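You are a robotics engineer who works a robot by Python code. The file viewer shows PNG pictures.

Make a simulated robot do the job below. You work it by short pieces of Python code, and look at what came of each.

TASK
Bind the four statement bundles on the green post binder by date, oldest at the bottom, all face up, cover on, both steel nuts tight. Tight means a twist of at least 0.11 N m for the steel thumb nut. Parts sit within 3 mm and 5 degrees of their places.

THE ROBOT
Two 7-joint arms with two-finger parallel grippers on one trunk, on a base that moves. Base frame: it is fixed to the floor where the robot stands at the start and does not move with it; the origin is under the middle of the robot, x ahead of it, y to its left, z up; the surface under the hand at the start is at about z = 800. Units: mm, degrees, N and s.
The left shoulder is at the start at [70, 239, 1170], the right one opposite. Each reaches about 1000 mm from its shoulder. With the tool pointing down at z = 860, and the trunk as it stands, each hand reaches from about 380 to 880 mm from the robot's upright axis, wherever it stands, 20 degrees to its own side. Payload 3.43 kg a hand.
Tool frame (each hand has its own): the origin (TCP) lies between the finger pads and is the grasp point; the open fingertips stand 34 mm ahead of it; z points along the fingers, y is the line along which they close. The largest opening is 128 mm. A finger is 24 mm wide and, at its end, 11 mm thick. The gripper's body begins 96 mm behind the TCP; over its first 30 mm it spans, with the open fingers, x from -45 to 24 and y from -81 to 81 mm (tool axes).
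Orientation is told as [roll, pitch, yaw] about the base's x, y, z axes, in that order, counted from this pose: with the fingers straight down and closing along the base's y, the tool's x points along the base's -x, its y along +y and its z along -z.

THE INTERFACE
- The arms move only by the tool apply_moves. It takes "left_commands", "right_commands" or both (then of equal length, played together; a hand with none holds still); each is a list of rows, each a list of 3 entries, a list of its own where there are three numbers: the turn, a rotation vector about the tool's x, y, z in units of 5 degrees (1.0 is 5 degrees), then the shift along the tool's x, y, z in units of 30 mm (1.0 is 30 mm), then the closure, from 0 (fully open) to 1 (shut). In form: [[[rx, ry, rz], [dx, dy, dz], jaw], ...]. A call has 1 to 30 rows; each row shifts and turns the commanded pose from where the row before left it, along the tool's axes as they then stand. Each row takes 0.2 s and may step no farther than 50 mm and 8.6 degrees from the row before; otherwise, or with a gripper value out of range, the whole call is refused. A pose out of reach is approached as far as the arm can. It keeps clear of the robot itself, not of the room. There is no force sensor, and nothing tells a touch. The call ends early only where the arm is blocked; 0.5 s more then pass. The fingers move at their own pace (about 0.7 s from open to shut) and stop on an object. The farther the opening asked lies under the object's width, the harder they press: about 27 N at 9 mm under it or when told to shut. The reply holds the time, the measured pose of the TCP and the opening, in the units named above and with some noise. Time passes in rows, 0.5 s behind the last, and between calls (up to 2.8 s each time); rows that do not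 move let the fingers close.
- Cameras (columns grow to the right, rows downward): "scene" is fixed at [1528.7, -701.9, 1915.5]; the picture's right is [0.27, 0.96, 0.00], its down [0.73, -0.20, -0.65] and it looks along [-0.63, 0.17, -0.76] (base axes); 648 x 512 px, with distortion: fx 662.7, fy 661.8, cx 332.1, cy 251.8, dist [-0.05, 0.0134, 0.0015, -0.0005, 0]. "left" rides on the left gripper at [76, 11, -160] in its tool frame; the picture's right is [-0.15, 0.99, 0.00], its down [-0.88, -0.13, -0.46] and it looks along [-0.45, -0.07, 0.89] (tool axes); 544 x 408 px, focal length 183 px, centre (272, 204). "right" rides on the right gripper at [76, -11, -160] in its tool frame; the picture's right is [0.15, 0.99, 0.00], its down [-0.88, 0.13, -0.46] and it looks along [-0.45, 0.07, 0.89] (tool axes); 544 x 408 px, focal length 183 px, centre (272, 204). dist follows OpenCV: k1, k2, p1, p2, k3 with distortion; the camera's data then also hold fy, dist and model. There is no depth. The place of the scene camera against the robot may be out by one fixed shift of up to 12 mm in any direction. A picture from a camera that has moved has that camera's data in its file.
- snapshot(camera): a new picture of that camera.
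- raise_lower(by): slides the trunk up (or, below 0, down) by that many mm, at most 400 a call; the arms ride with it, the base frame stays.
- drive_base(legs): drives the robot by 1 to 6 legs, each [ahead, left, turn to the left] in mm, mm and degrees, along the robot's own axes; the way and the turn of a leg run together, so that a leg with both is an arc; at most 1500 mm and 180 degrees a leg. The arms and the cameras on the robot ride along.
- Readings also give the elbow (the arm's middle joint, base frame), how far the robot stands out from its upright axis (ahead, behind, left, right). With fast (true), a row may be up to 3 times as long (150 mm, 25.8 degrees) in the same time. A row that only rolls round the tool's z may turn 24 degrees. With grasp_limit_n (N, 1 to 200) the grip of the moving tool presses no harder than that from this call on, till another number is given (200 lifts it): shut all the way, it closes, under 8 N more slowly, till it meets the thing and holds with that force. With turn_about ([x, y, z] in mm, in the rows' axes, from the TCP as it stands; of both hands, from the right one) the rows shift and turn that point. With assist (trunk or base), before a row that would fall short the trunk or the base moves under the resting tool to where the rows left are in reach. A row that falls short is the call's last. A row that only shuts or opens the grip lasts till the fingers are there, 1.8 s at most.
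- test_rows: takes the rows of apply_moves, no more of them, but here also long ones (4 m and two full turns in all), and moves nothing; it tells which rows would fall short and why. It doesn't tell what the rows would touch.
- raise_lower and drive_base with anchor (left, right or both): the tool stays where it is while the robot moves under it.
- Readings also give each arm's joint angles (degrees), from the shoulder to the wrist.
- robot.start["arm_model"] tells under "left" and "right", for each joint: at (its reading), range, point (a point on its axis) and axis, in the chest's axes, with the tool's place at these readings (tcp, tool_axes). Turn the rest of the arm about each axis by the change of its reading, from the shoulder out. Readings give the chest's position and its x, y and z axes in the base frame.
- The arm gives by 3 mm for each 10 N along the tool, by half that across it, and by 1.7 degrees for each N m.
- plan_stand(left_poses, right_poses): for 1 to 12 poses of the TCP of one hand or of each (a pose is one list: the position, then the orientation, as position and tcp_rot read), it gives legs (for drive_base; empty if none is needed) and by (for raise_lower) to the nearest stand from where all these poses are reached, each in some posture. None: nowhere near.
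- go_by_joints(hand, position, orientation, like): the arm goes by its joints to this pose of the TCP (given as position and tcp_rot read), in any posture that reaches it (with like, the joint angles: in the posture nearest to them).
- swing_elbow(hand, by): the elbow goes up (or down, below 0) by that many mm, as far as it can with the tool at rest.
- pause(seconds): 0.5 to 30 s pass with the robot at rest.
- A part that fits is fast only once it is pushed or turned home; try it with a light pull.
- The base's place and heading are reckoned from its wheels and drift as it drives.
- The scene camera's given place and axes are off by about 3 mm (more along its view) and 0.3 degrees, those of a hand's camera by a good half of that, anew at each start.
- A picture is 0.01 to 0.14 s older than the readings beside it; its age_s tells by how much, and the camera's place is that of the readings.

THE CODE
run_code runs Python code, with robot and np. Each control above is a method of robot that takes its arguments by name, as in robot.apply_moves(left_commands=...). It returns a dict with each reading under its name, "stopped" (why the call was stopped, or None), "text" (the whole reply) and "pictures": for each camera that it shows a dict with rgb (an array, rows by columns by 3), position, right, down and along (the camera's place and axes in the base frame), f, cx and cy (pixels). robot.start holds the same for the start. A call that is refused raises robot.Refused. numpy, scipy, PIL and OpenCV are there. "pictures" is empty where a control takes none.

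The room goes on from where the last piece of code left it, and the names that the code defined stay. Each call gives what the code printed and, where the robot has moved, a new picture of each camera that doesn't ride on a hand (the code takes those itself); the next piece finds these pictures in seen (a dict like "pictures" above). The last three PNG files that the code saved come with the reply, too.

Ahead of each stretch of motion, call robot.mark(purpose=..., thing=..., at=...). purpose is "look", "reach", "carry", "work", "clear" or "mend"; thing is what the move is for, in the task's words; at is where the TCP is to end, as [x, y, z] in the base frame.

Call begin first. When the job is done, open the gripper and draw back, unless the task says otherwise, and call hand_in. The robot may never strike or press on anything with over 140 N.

Request:
begin()

```text
The code runs in /workdir/runs/start0.
time_s: 0.0
left_position: [639.7, -26.6, 1048.2]
left_tcp_rot: [0.1, 0.1, 0.1]
left_width: 127.8
left_joint angles: [85.1, 5.5, -62.4, 78.9, 79.0, -115.3, 69.7]
left_elbow: [496.9, 253.2, 1148.6]
right_position: [351.3, -524.6, 1120.3]
right_tcp_rot: [0.2, 0.2, 0.1]
right_width: 127.9
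right_joint angles: [19.3, 125.3, -15.8, 121.3, 122.1, -78.9, 17.2]
right_elbow: [21.3, -595.5, 1409.4]
trunk travel left (down, up): [-650.0, 290.0]
robot x, y, heading: [-3.2, 1.0, 0.0]
stands out: [691.0, 299.0, 330.0, 680.0]
chest position: [3.7, -1.7, 1169.3]
chest axes: [[1.0, 0.0, -0.0032], [0.0, 1.0, 0.002], [0.0032, -0.002, 1.0]]
at 0 s; pictures: scene
```

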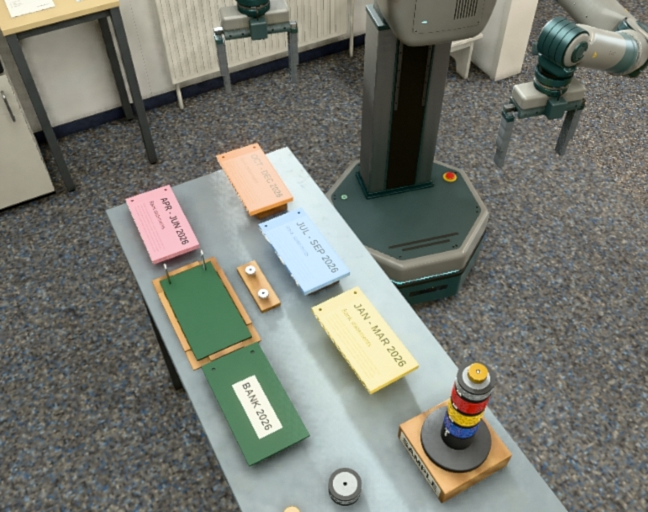

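```python
import numpy as np, cv2
from PIL import Image
print(robot.start.keys())
print(robot.start['text'])
print(robot.start['arm_model'])
P={}
for c in ['scene','left','right']:
    r=robot.snapshot(camera=c)
    P[c]=r['pictures'][c]
    print({k:v for k,v in P[c].items() if k!='rgb'})
Image.fromarray(P['scene']['rgb']).resize((1944,1536),Image.LANCZOS).save('s.png')
Image.fromarray(P['left']['rgb']).resize((1632,1224),Image.LANCZOS).save('l.png')
Image.fromarray(P['right']['rgb']).resize((1632,1224),Image.LANCZOS).save('r.png')
```

```text
dict_keys(['stopped', 'text', 'time_s', 'left_position', 'left_tcp_rot', 'left_width', 'left_joint angles', 'left_elbow', 'right_position', 'right_tcp_rot', 'right_width', 'right_joint angles', 'right_elbow', 'trunk travel left (down, up)', 'robot x, y, heading', 'stands out', 'chest position', 'chest axes', 'pictures', 'arm_model'])
time_s: 0.0
left_position: [639.7, -26.6, 1048.2]
left_tcp_rot: [0.1, 0.1, 0.1]
left_width: 127.8
left_joint angles: [85.1, 5.5, -62.4, 78.9, 79.0, -115.3, 69.7]
left_elbow: [496.9, 253.2, 1148.6]
right_position: [351.3, -524.6, 1120.3]
right_tcp_rot: [0.2, 0.2, 0.1]
right_width: 127.9
right_joint angles: [19.3, 125.3, -15.8, 121.3, 122.1, -78.9, 17.2]
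right_elbow: [21.3, -595.5, 1409.4]
trunk travel left (down, up): [-650.0, 290.0]
robot x, y, heading: [-3.2, 1.0, 0.0]
stands out: [691.0, 299.0, 330.0, 680.0]
chest position: [3.7, -1.7, 1169.3]
chest axes: [[1.0, 0.0, -0.0032], [0.0, 1.0, 0.002], [0.0032, -0.002, 1.0]]
{'left': {'at': [85.06, 5.51, -62.43, 78.88, 78.97, -115.33, 69.66], 'range': [[-66.0, 170.0], [-23.0, 147.0], [-147.0, 147.0], [2.0, 144.0], [-164.0, 164.0], [-115.0, 115.0], [-172.0, 172.0]], 'point': [[66.2, 165.6, 0.2], [66.2, 241.7, 0.1], [193.7, 254.1, -10.5], [495.2, 254.1, -20.4], [559.8, 171.5, 20.5], [631.3, -22.2, 119.3], [631.6, -22.3, 64.3]], 'axis': [[0.0, -1.0, 0.002], [0.0828, 0.002, 0.9966], [-0.992, -0.0959, 0.0826], [-0.0291, -0.4625, -0.8861], [-0.3122, 0.8464, -0.4315], [-0.9376, -0.3477, -0.0036], [-0.0048, 0.0025, 1.0]], 'slides': [False, False, False, False, False, False, False], 'tcp': [632.4, -22.8, -116.7], 'tool_axes': [[-1.0, -0.0001, -0.0048], [-0.0001, 1.0, -0.0025], [0.0048, -0.0025, -1.0]]}, 'right': {'at': [19.28, 125.31, -15.79, 121.32, 122.07, -78.87, 17.19], 'range': [[-66.0, 170.0], [-23.0, 147.0], [-147.0, 147.0], [2.0, 144.0], [-164.0, 164.0], [-115.0, 115.0], [-172.0, 172.0]], 'point': [[66.2, -161.0, 0.9], [66.2, -237.1, 1.0], [41.5, -341.9, 71.3], [15.8, -591.4, 238.9], [128.1, -585.6, 235.6], [342.9, -519.3, 192.4], [343.2, -519.5, 137.4]], 'axis': [[0.0, -1.0, 0.002], [-0.9429, -0.0007, -0.3332], [-0.1926, -0.8149, 0.5466], [-0.0051, 0.5579, 0.8299], [0.9384, 0.2895, -0.1889], [0.2956, -0.9553, 0.0042], [0.0053, -0.0027, -1.0]], 'slides': [False, False, False, False, False, False, False], 'tcp': [344.2, -520.0, -43.6], 'tool_axes': [[-1.0, -0.0001, -0.0053], [0.0, 1.0, -0.0027], [0.0053, -0.0027, -1.0]]}}
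{'position': array([1528.7, -701.9, 1915.5]), 'right': array([0.2658, 0.964 , 0.    ]), 'down': array([ 0.7302, -0.2013, -0.6529]), 'along': array([-0.6294,  0.1735, -0.7574]), 'f': 662.7, 'cx': 332.1, 'cy': 251.8, 'fy': 661.8, 'dist': array([-0.05  ,  0.0134,  0.0015, -0.0005,  0.    ]), 'model': 'radial', 'age_s': 0.038}
{'position': array([ 564.8,  -15.3, 1207.8]), 'right': array([ 1.457e-01,  9.893e-01, -1.000e-04]), 'down': array([ 0.8814, -0.1298,  0.4542]), 'along': array([ 0.4494, -0.0662, -0.8908]), 'f': 182.7, 'cx': 272.0, 'cy': 204.0, 'age_s': 0.033}
{'position': array([ 276.1, -536. , 1281.9]), 'right': array([-0.1452,  0.9894,  0.0027]), 'down': array([0.8816, 0.1281, 0.4542]), 'along': array([ 0.449 ,  0.0683, -0.8909]), 'f': 182.7, 'cx': 272.0, 'cy': 204.0, 'age_s': 0.052}
at 0 s; pictures: s.png, l.png, r.png
```

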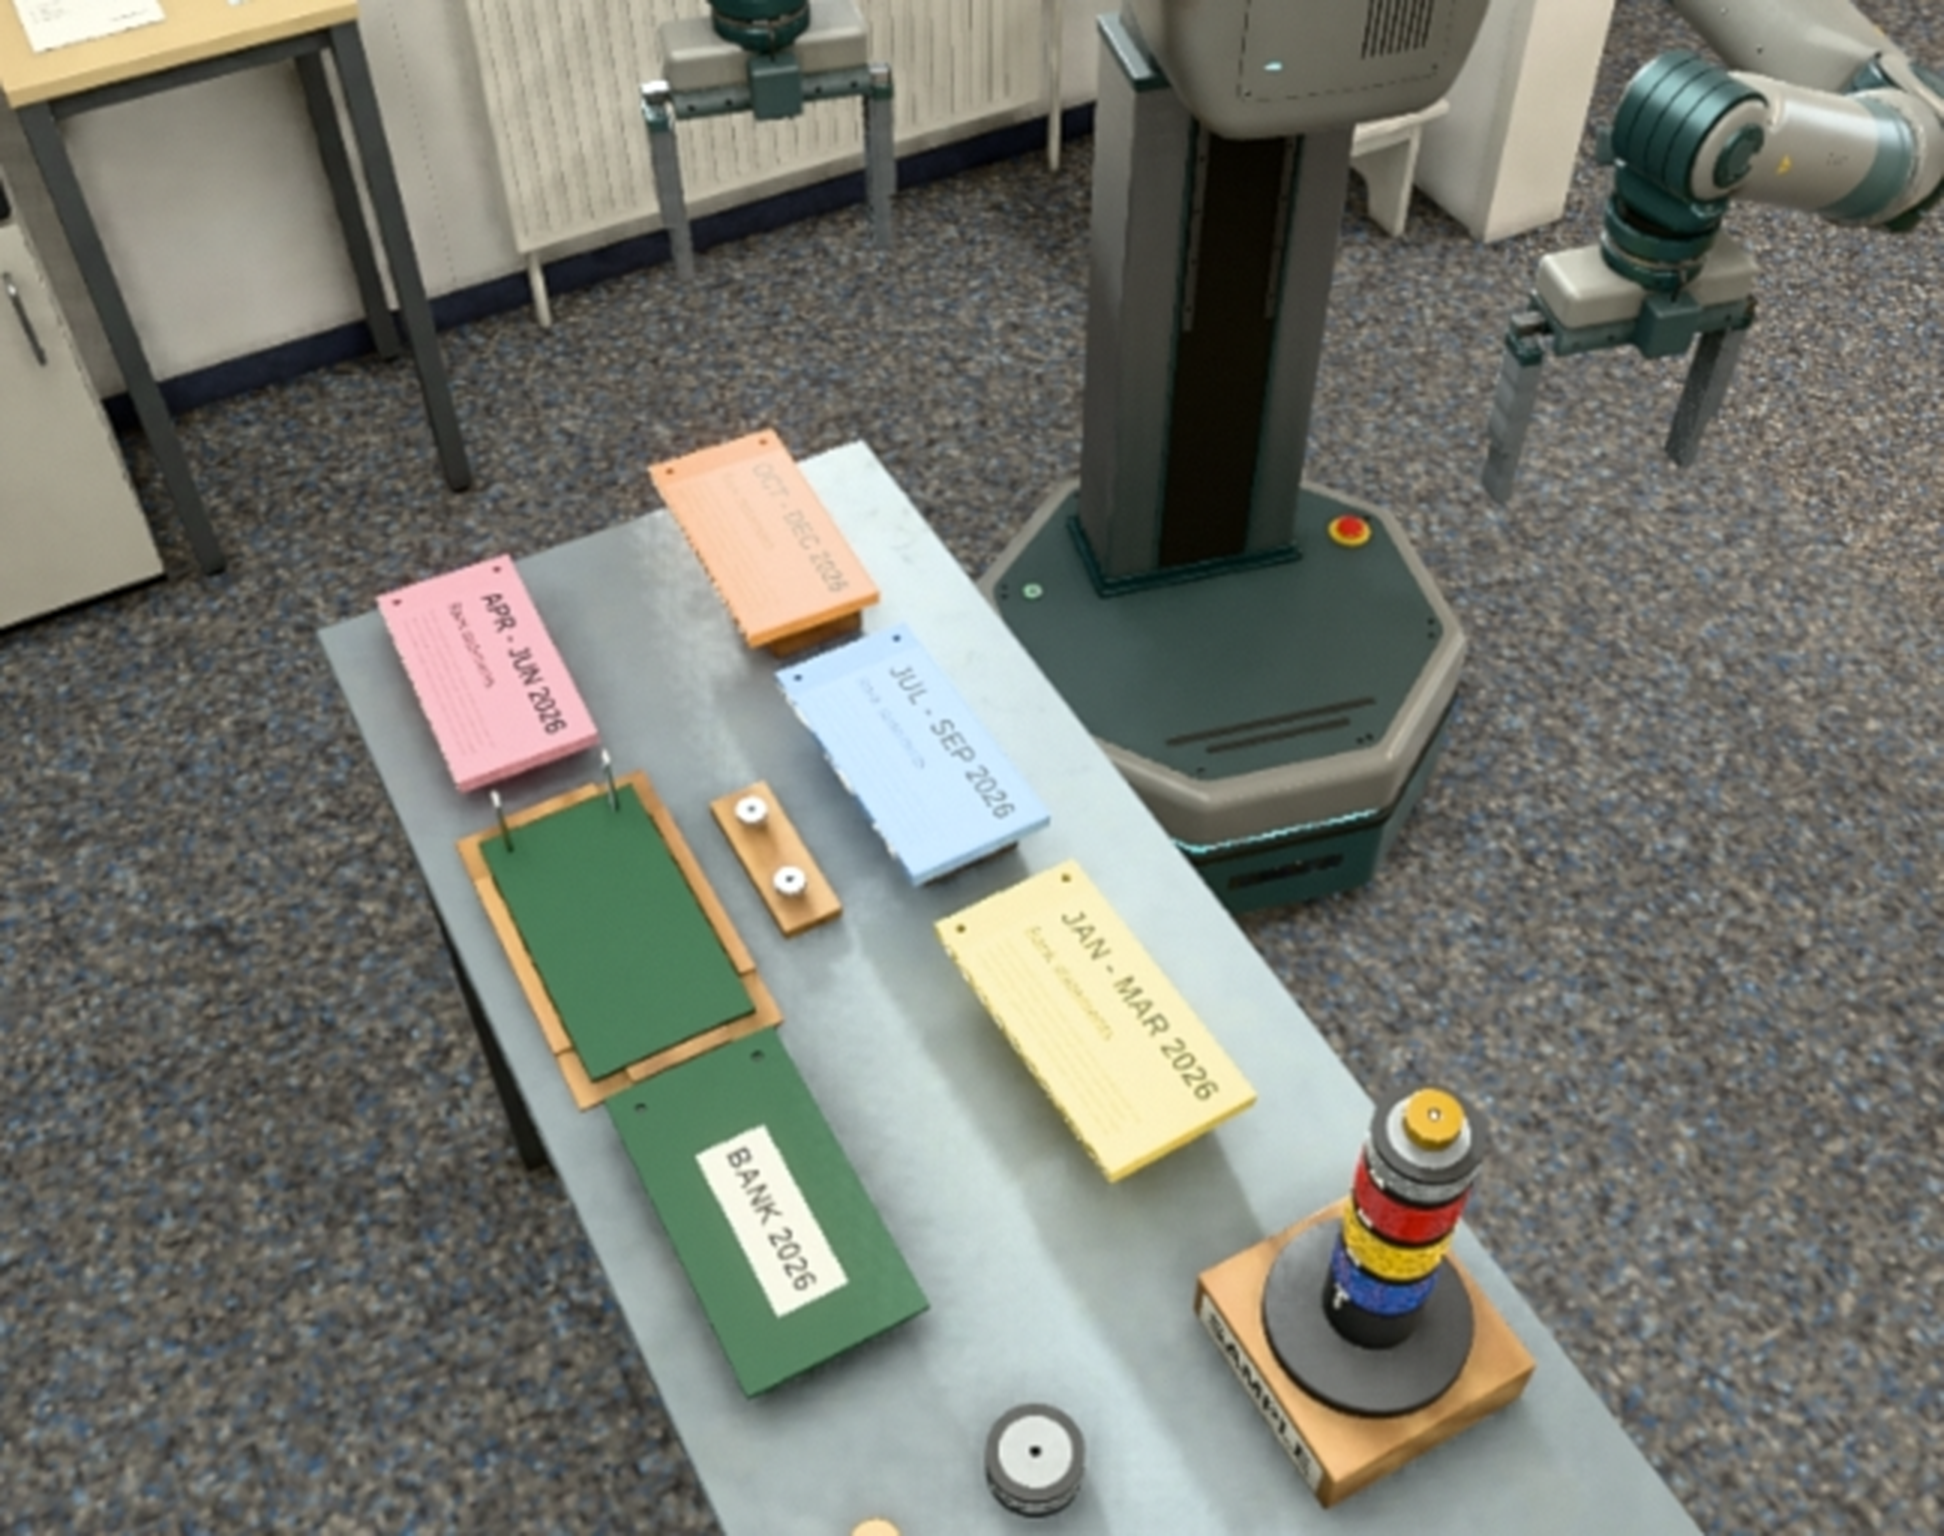

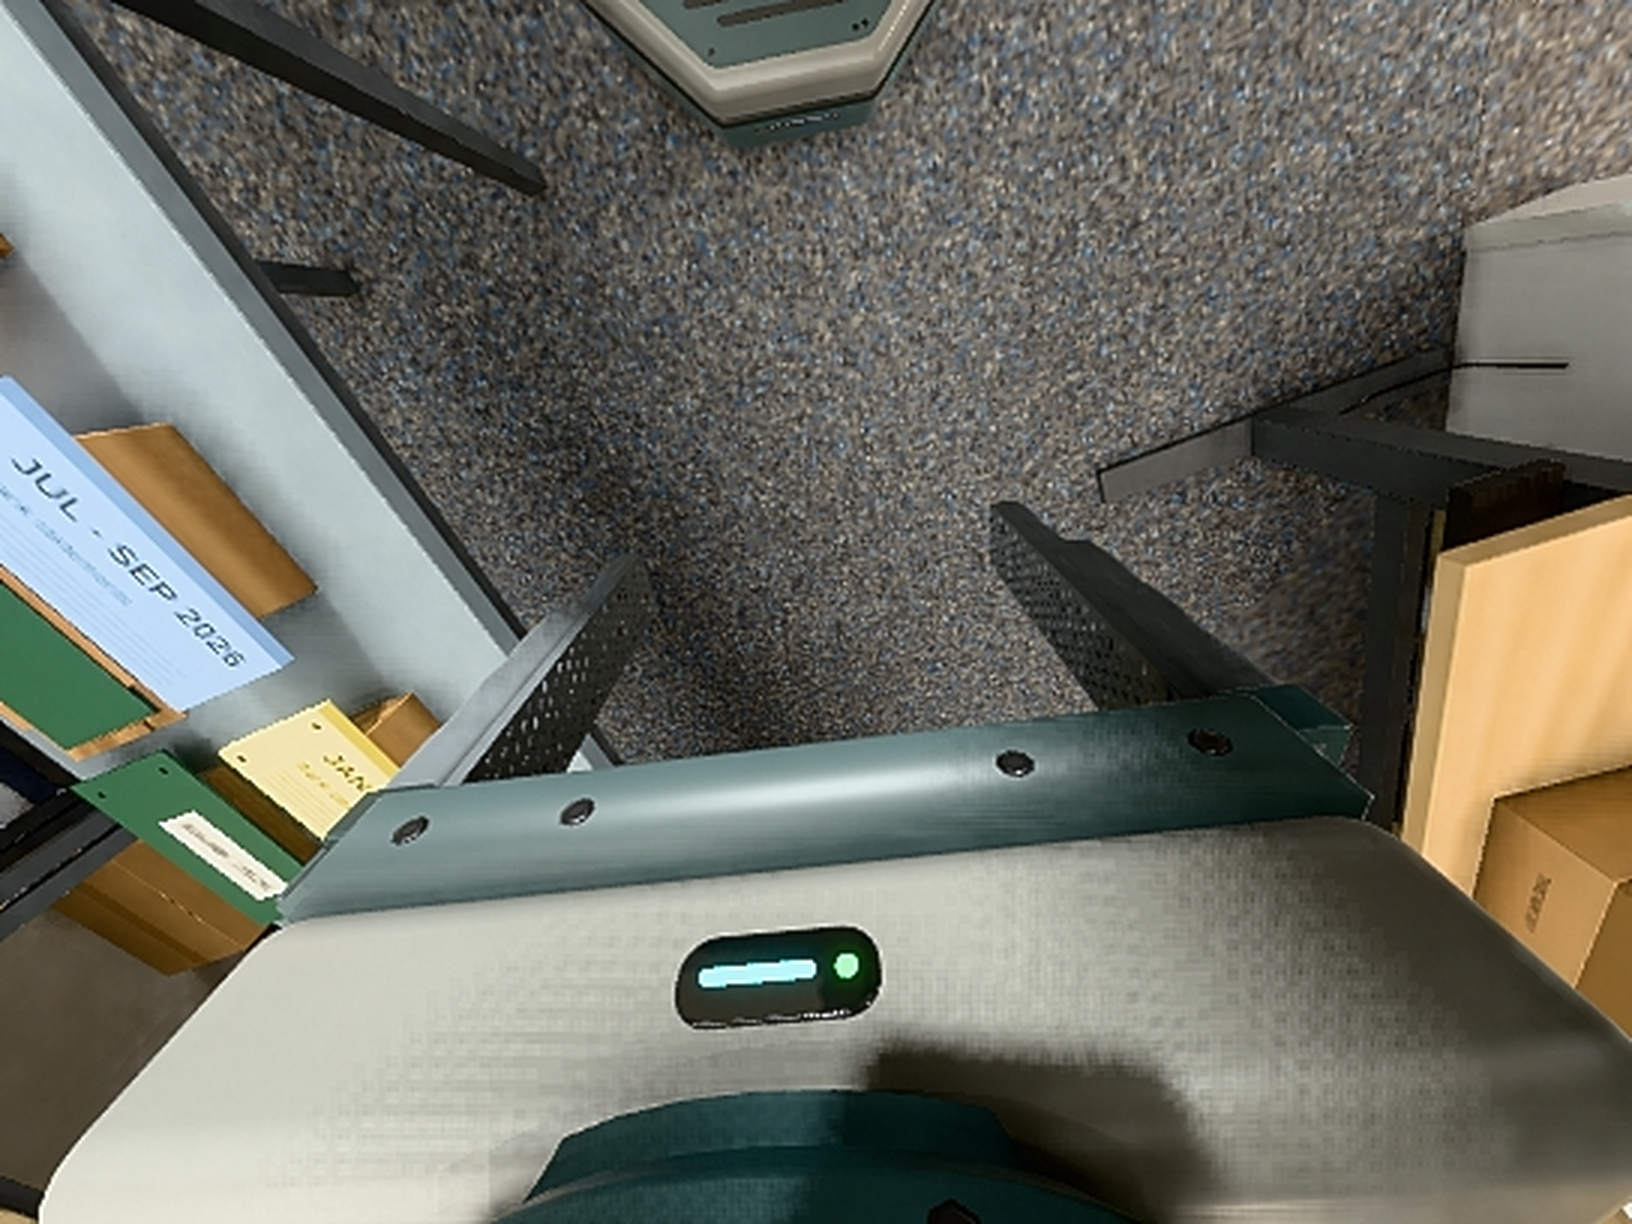

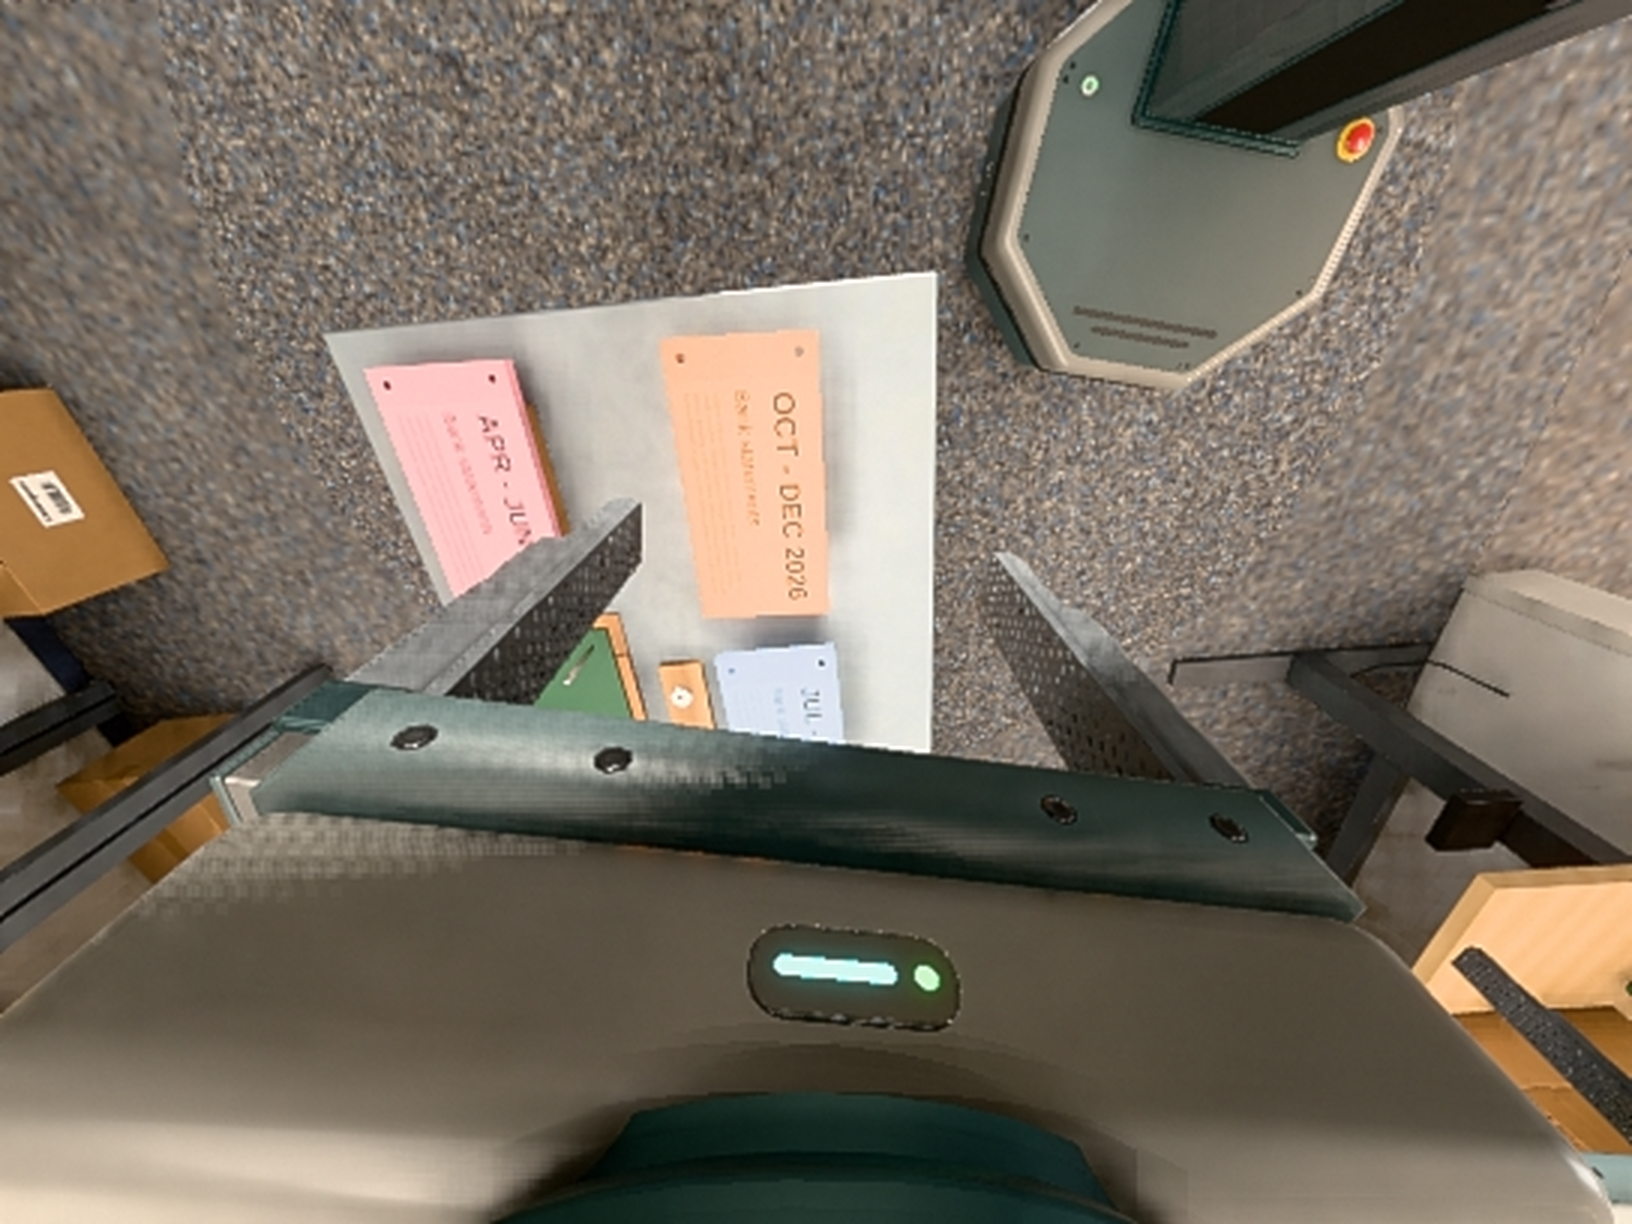

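```python
from scipy.spatial.transform import Rotation as Rot
def ray(cam,u,v):
    f=cam['f']; fy=cam.get('fy',f)
    if 'dist' in cam and cam['dist'] is not None:
        K=np.array([[f,0,cam['cx']],[0,fy,cam['cy']],[0,0,1]])
        p=cv2.undistortPoints(np.array([[[u,v]]],float),K,np.array(cam['dist'],float))[0,0]
    else: p=[(u-cam['cx'])/f,(v-cam['cy'])/fy]
    d=np.array(cam['right'])*p[0]+np.array(cam['down'])*p[1]+np.array(cam['along'])
    return np.array(cam['position'],float),d/np.linalg.norm(d)
def onz(cam,u,v,z):
    o,d=ray(cam,u,v); return o+d*(z-o[2])/d[2]
def proj(cam,X):
    X=np.atleast_2d(np.array(X,float))-cam['position']
    x=X@cam['right']/(X@cam['along']); y=X@cam['down']/(X@cam['along'])
    if 'dist' in cam and cam['dist'] is not None:
        k1,k2,p1,p2,k3=cam['dist']; r2=x*x+y*y; s=1+k1*r2+k2*r2**2+k3*r2**3
        x,y=x*s+2*p1*x*y+p2*(r2+2*x*x), y*s+p1*(r2+2*y*y)+2*p2*x*y
    return np.c_[x*cam['f']+cam['cx'], y*cam.get('fy',cam['f'])+cam['cy']]
def tri(obs):
    A=np.zeros((3,3));b=np.zeros(3); rs=[]
    for cam,u,v in obs:
        o,d=ray(cam,u,v); M=np.eye(3)-np.outer(d,d); A+=M;b+=M@o; rs.append((o,M))
    X=np.linalg.solve(A,b)
    return X,[float(np.linalg.norm(M@(X-o))) for o,M in rs]
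def crop(cam,u0,v0,u1,v1,s,name,grid=10,pts=None):
    im=cam['rgb'] if isinstance(cam,dict) else cam
    c=cv2.resize(np.ascontiguousarray(im[v0:v1,u0:u1]),None,fx=s,fy=s,interpolation=cv2.INTER_CUBIC).copy()
    if grid:
        for u in range((u0//grid+1)*grid,u1,grid):
            x=int((u-u0+.5)*s); cv2.line(c,(x,0),(x,8),(255,0,0),1); cv2.putText(c,str(u),(x-12,20),0,0.4,(255,0,0),1)
        for v in range((v0//grid+1)*grid,v1,grid):
            y=int((v-v0+.5)*s); cv2.line(c,(0,y),(8,y),(255,0,0),1); cv2.putText(c,str(v),(10,y+4),0,0.4,(255,0,0),1)
    if pts is not None:
        for p in pts:
            cv2.drawMarker(c,(int(round((p[0]-u0+.5)*s)),int(round((p[1]-v0+.5)*s))),(255,0,255),cv2.MARKER_CROSS,9,1)
    Image.fromarray(c).save(name)
# average several scene pictures to reduce the grain
def avg(c,n=6):
    ps=[robot.snapshot(camera=c)['pictures'][c] for i in range(n)]
    q=dict(ps[-1]); q['rgb']=np.mean([p['rgb'].astype(float) for p in ps],0).round().astype(np.uint8)
    for k in ['position','right','down','along']: q[k]=np.mean([p[k] for p in ps],0)
    return q
S0=avg('scene');R0=avg('right');L0=avg('left')
crop(S0,110,130,310,290,8,'a.png')
crop(S0,140,240,320,400,8,'b.png')
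crop(R0,100,80,320,260,8,'c.png')
```

```text
at 0 s; pictures: a.png, b.png, c.png
```

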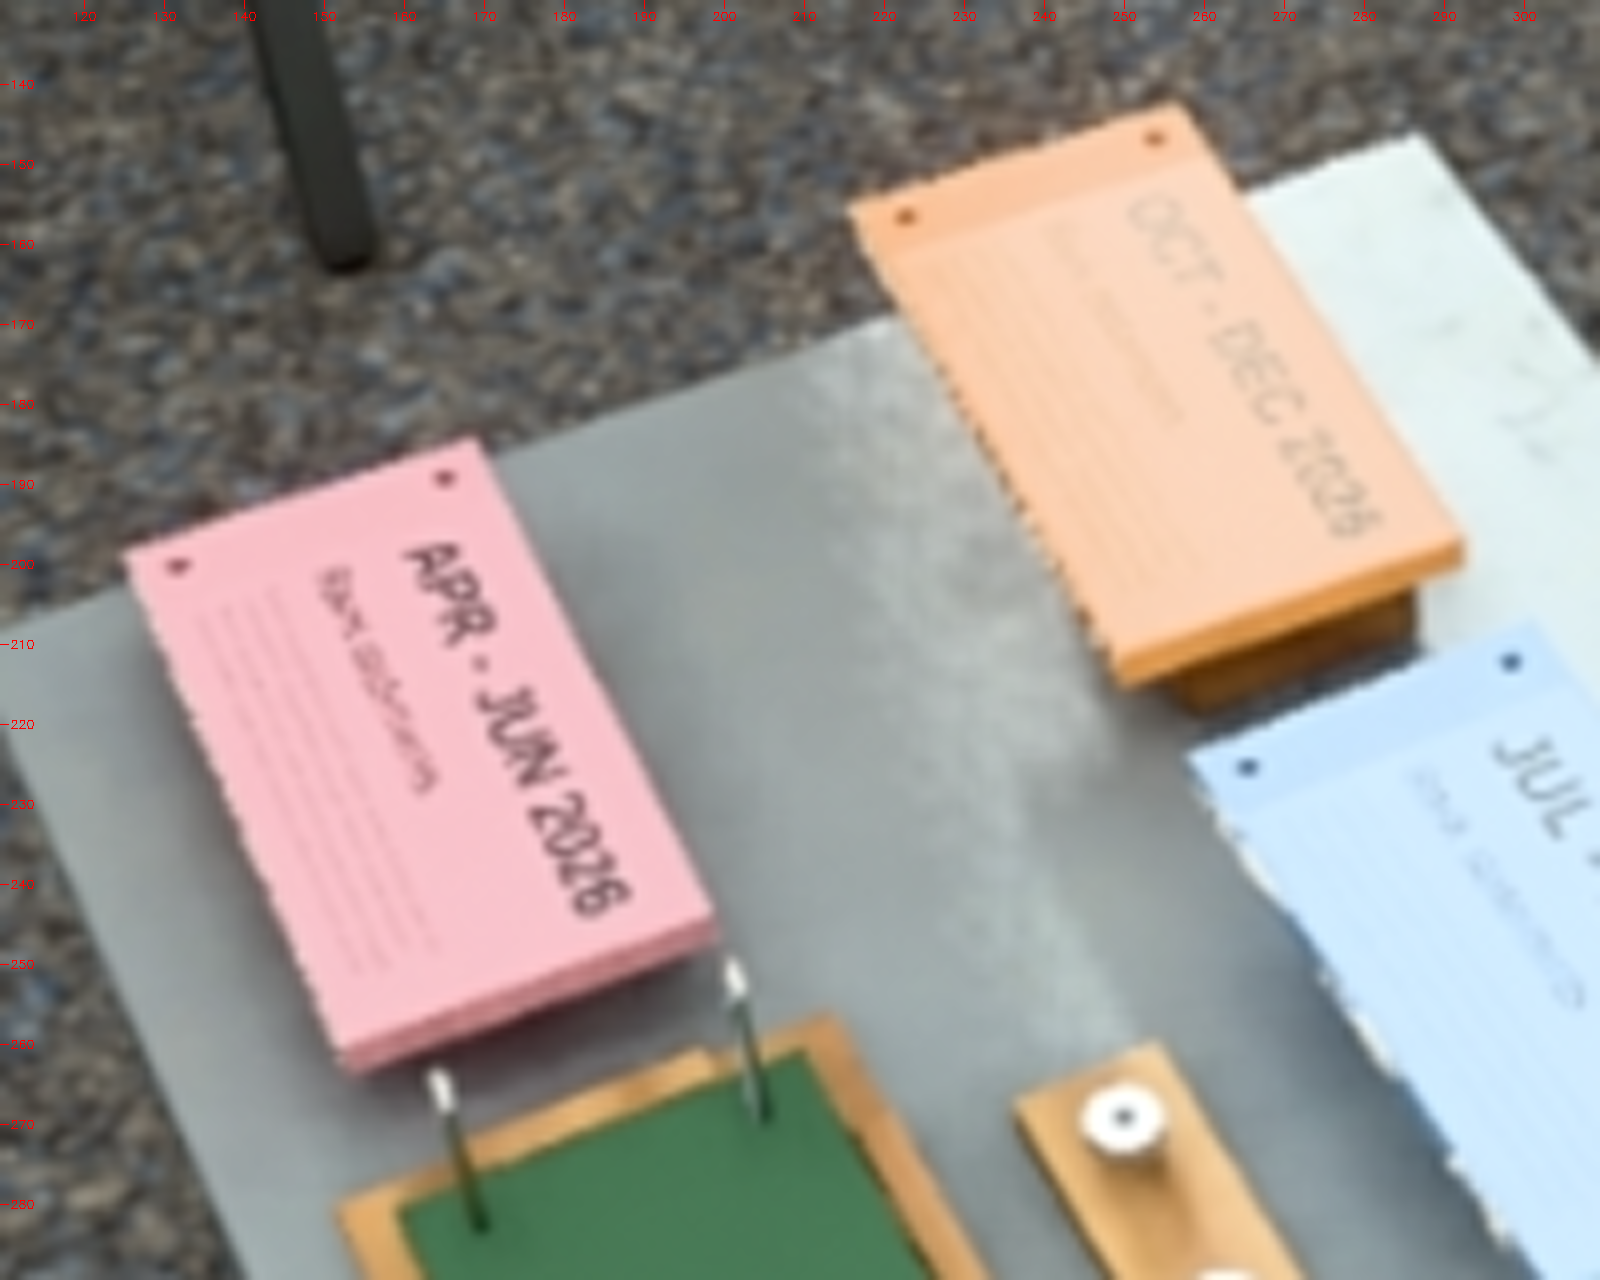

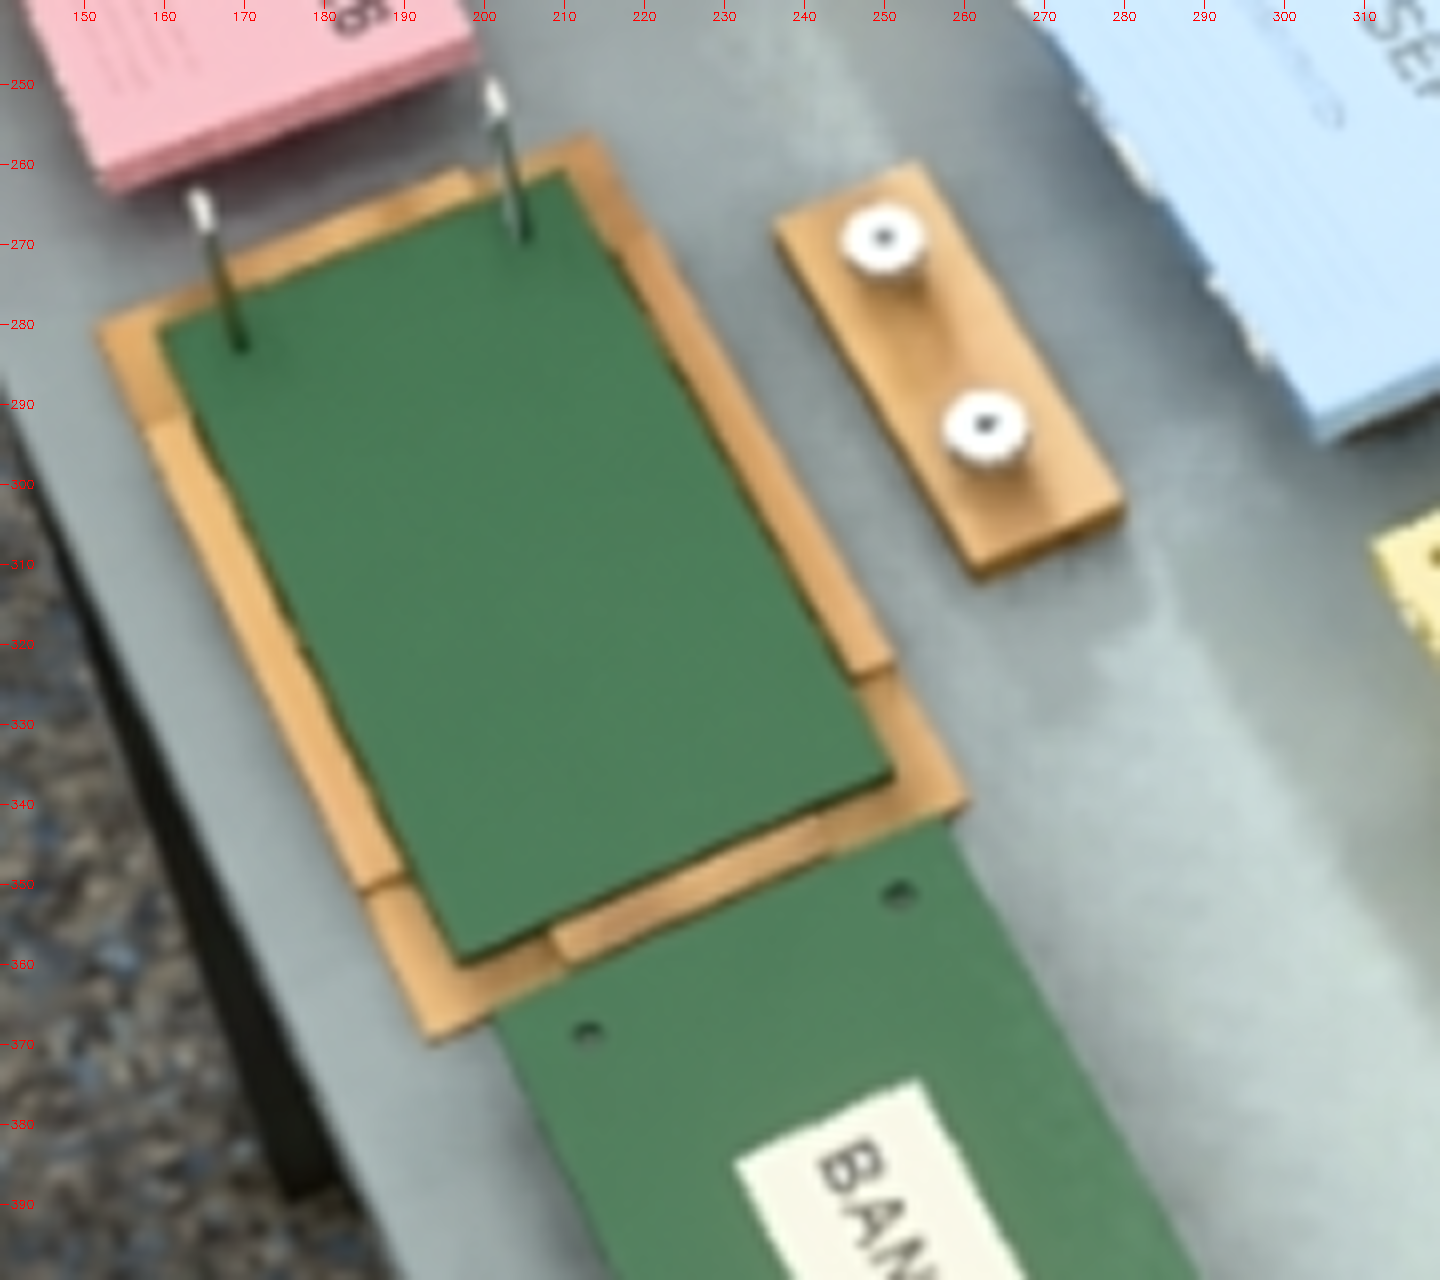

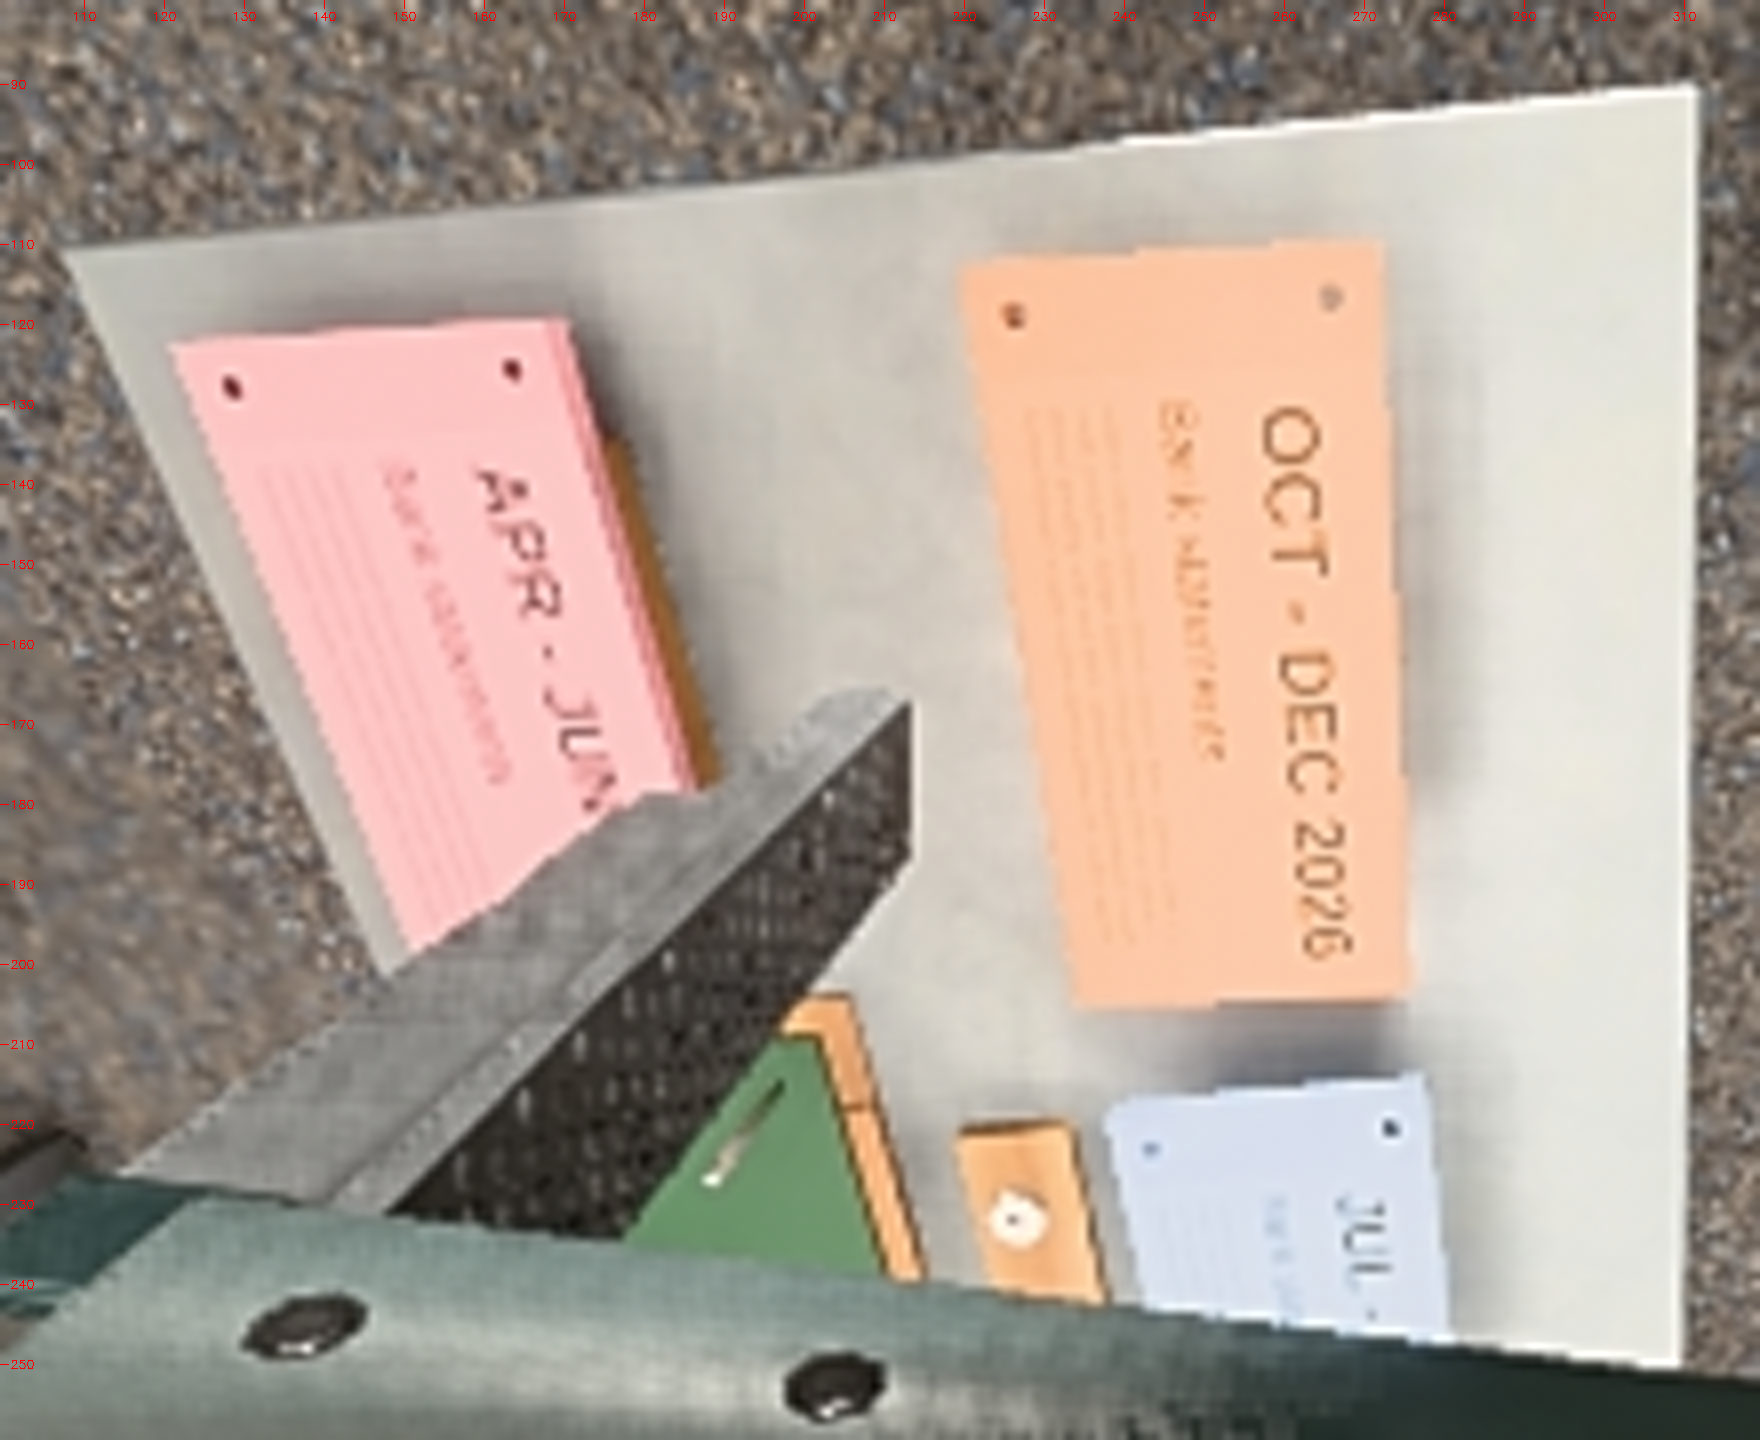

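```python
np.set_printoptions(precision=2,suppress=True,linewidth=160)
def px(u0,v0,s,x,y): return (u0+x/s-.5, v0+y/s-.5)
A=lambda x,y:(S0,)+px(110,130,8,x,y)
B=lambda x,y:(S0,)+px(140,240,8,x,y)
C=lambda x,y:(R0,)+px(100,80,8,x,y)
pairs={'tab c1':(A(1418,133),C(1698,83)),'tab c2':((S0,105.5,210.3),C(63,249)),
'or h1':(A(906,216),C(1013,316)),'or h2':(A(1156,138),C(1331,297)),
'or c1':(A(847,206),C(955,262)),'or c2':(A(1180,101),C(1383,238)),'or c3':(A(1467,538),C(1412,996)),'or c4':(A(1116,660),C(1073,1010)),
'pk h1':(A(178,566),C(232,387)),'pk h2':(A(444,478),C(512,369)),
'pk c1':(A(122,552),C(168,343)),'pk c2':(A(474,436),C(555,318)),
'bl h1':(A(1247,767),C(1151,1149)),'bl h2':(A(1511,662),C(1390,1128)),
'nut1':(A(1124,1116),C(1015,1219)),'post top':(A(732,962),C(711,1181)),'post bot':(A(765,1120),C(780,1084)),
'back c':(A(805,1049),C(815,1037)),'tray':(A(1158,1042),C(1070,1128)),'jig':(A(828,1012),C(850,993))}
for k,v in pairs.items():
    X,e=tri(v); print(k,X,np.round(e,1))
crop(S0,250,190,430,400,7,'a.png')
crop(S0,190,330,330,480,8,'b.png')
crop(L0,0,100,170,330,7,'c.png')
```

```text
tab c1 [ 221.24 -457.79  799.55] [5.3 5.3]
tab c2 [ 330.97 -926.06  793.74] [3.9 3.9]
or h1 [ 303.29 -629.8   870.56] [4.4 4.4]
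or h2 [ 287.41 -550.52  870.9 ] [4.9 4.9]
or c1 [ 292.87 -645.56  869.13] [5. 5.]
or c2 [ 272.36 -539.8   871.05] [5.3 5.3]
or c3 [ 480.62 -499.41  872.06] [4.8 4.8]
or c4 [ 501.61 -604.    871.03] [4. 4.]
pk h1 [ 356.18 -856.9   833.03] [4.2 4.2]
pk h2 [ 339.79 -777.8   833.09] [4.5 4.5]
pk c1 [ 346.71 -872.13  833.54] [4.4 4.4]
pk c2 [ 324.29 -766.11  832.42] [5.8 5.8]
bl h1 [ 550.28 -576.5   870.84] [4.8 4.8]
bl h2 [ 530.35 -498.82  871.33] [4.7 4.7]
nut1 [ 621.71 -629.03  822.78] [4.1 4.1]
post top [ 584.37 -721.44  871.25] [4. 4.]
post bot [ 584.56 -721.94  806.48] [4.3 4.3]
back c [ 562.24 -708.03  806.44] [4. 4.]
tray [ 586.81 -613.35  808.67] [5.1 5.1]
jig [ 545.38 -698.52  799.87] [5.4 5.4]
at 0 s; pictures: a.png, b.png, c.png
```

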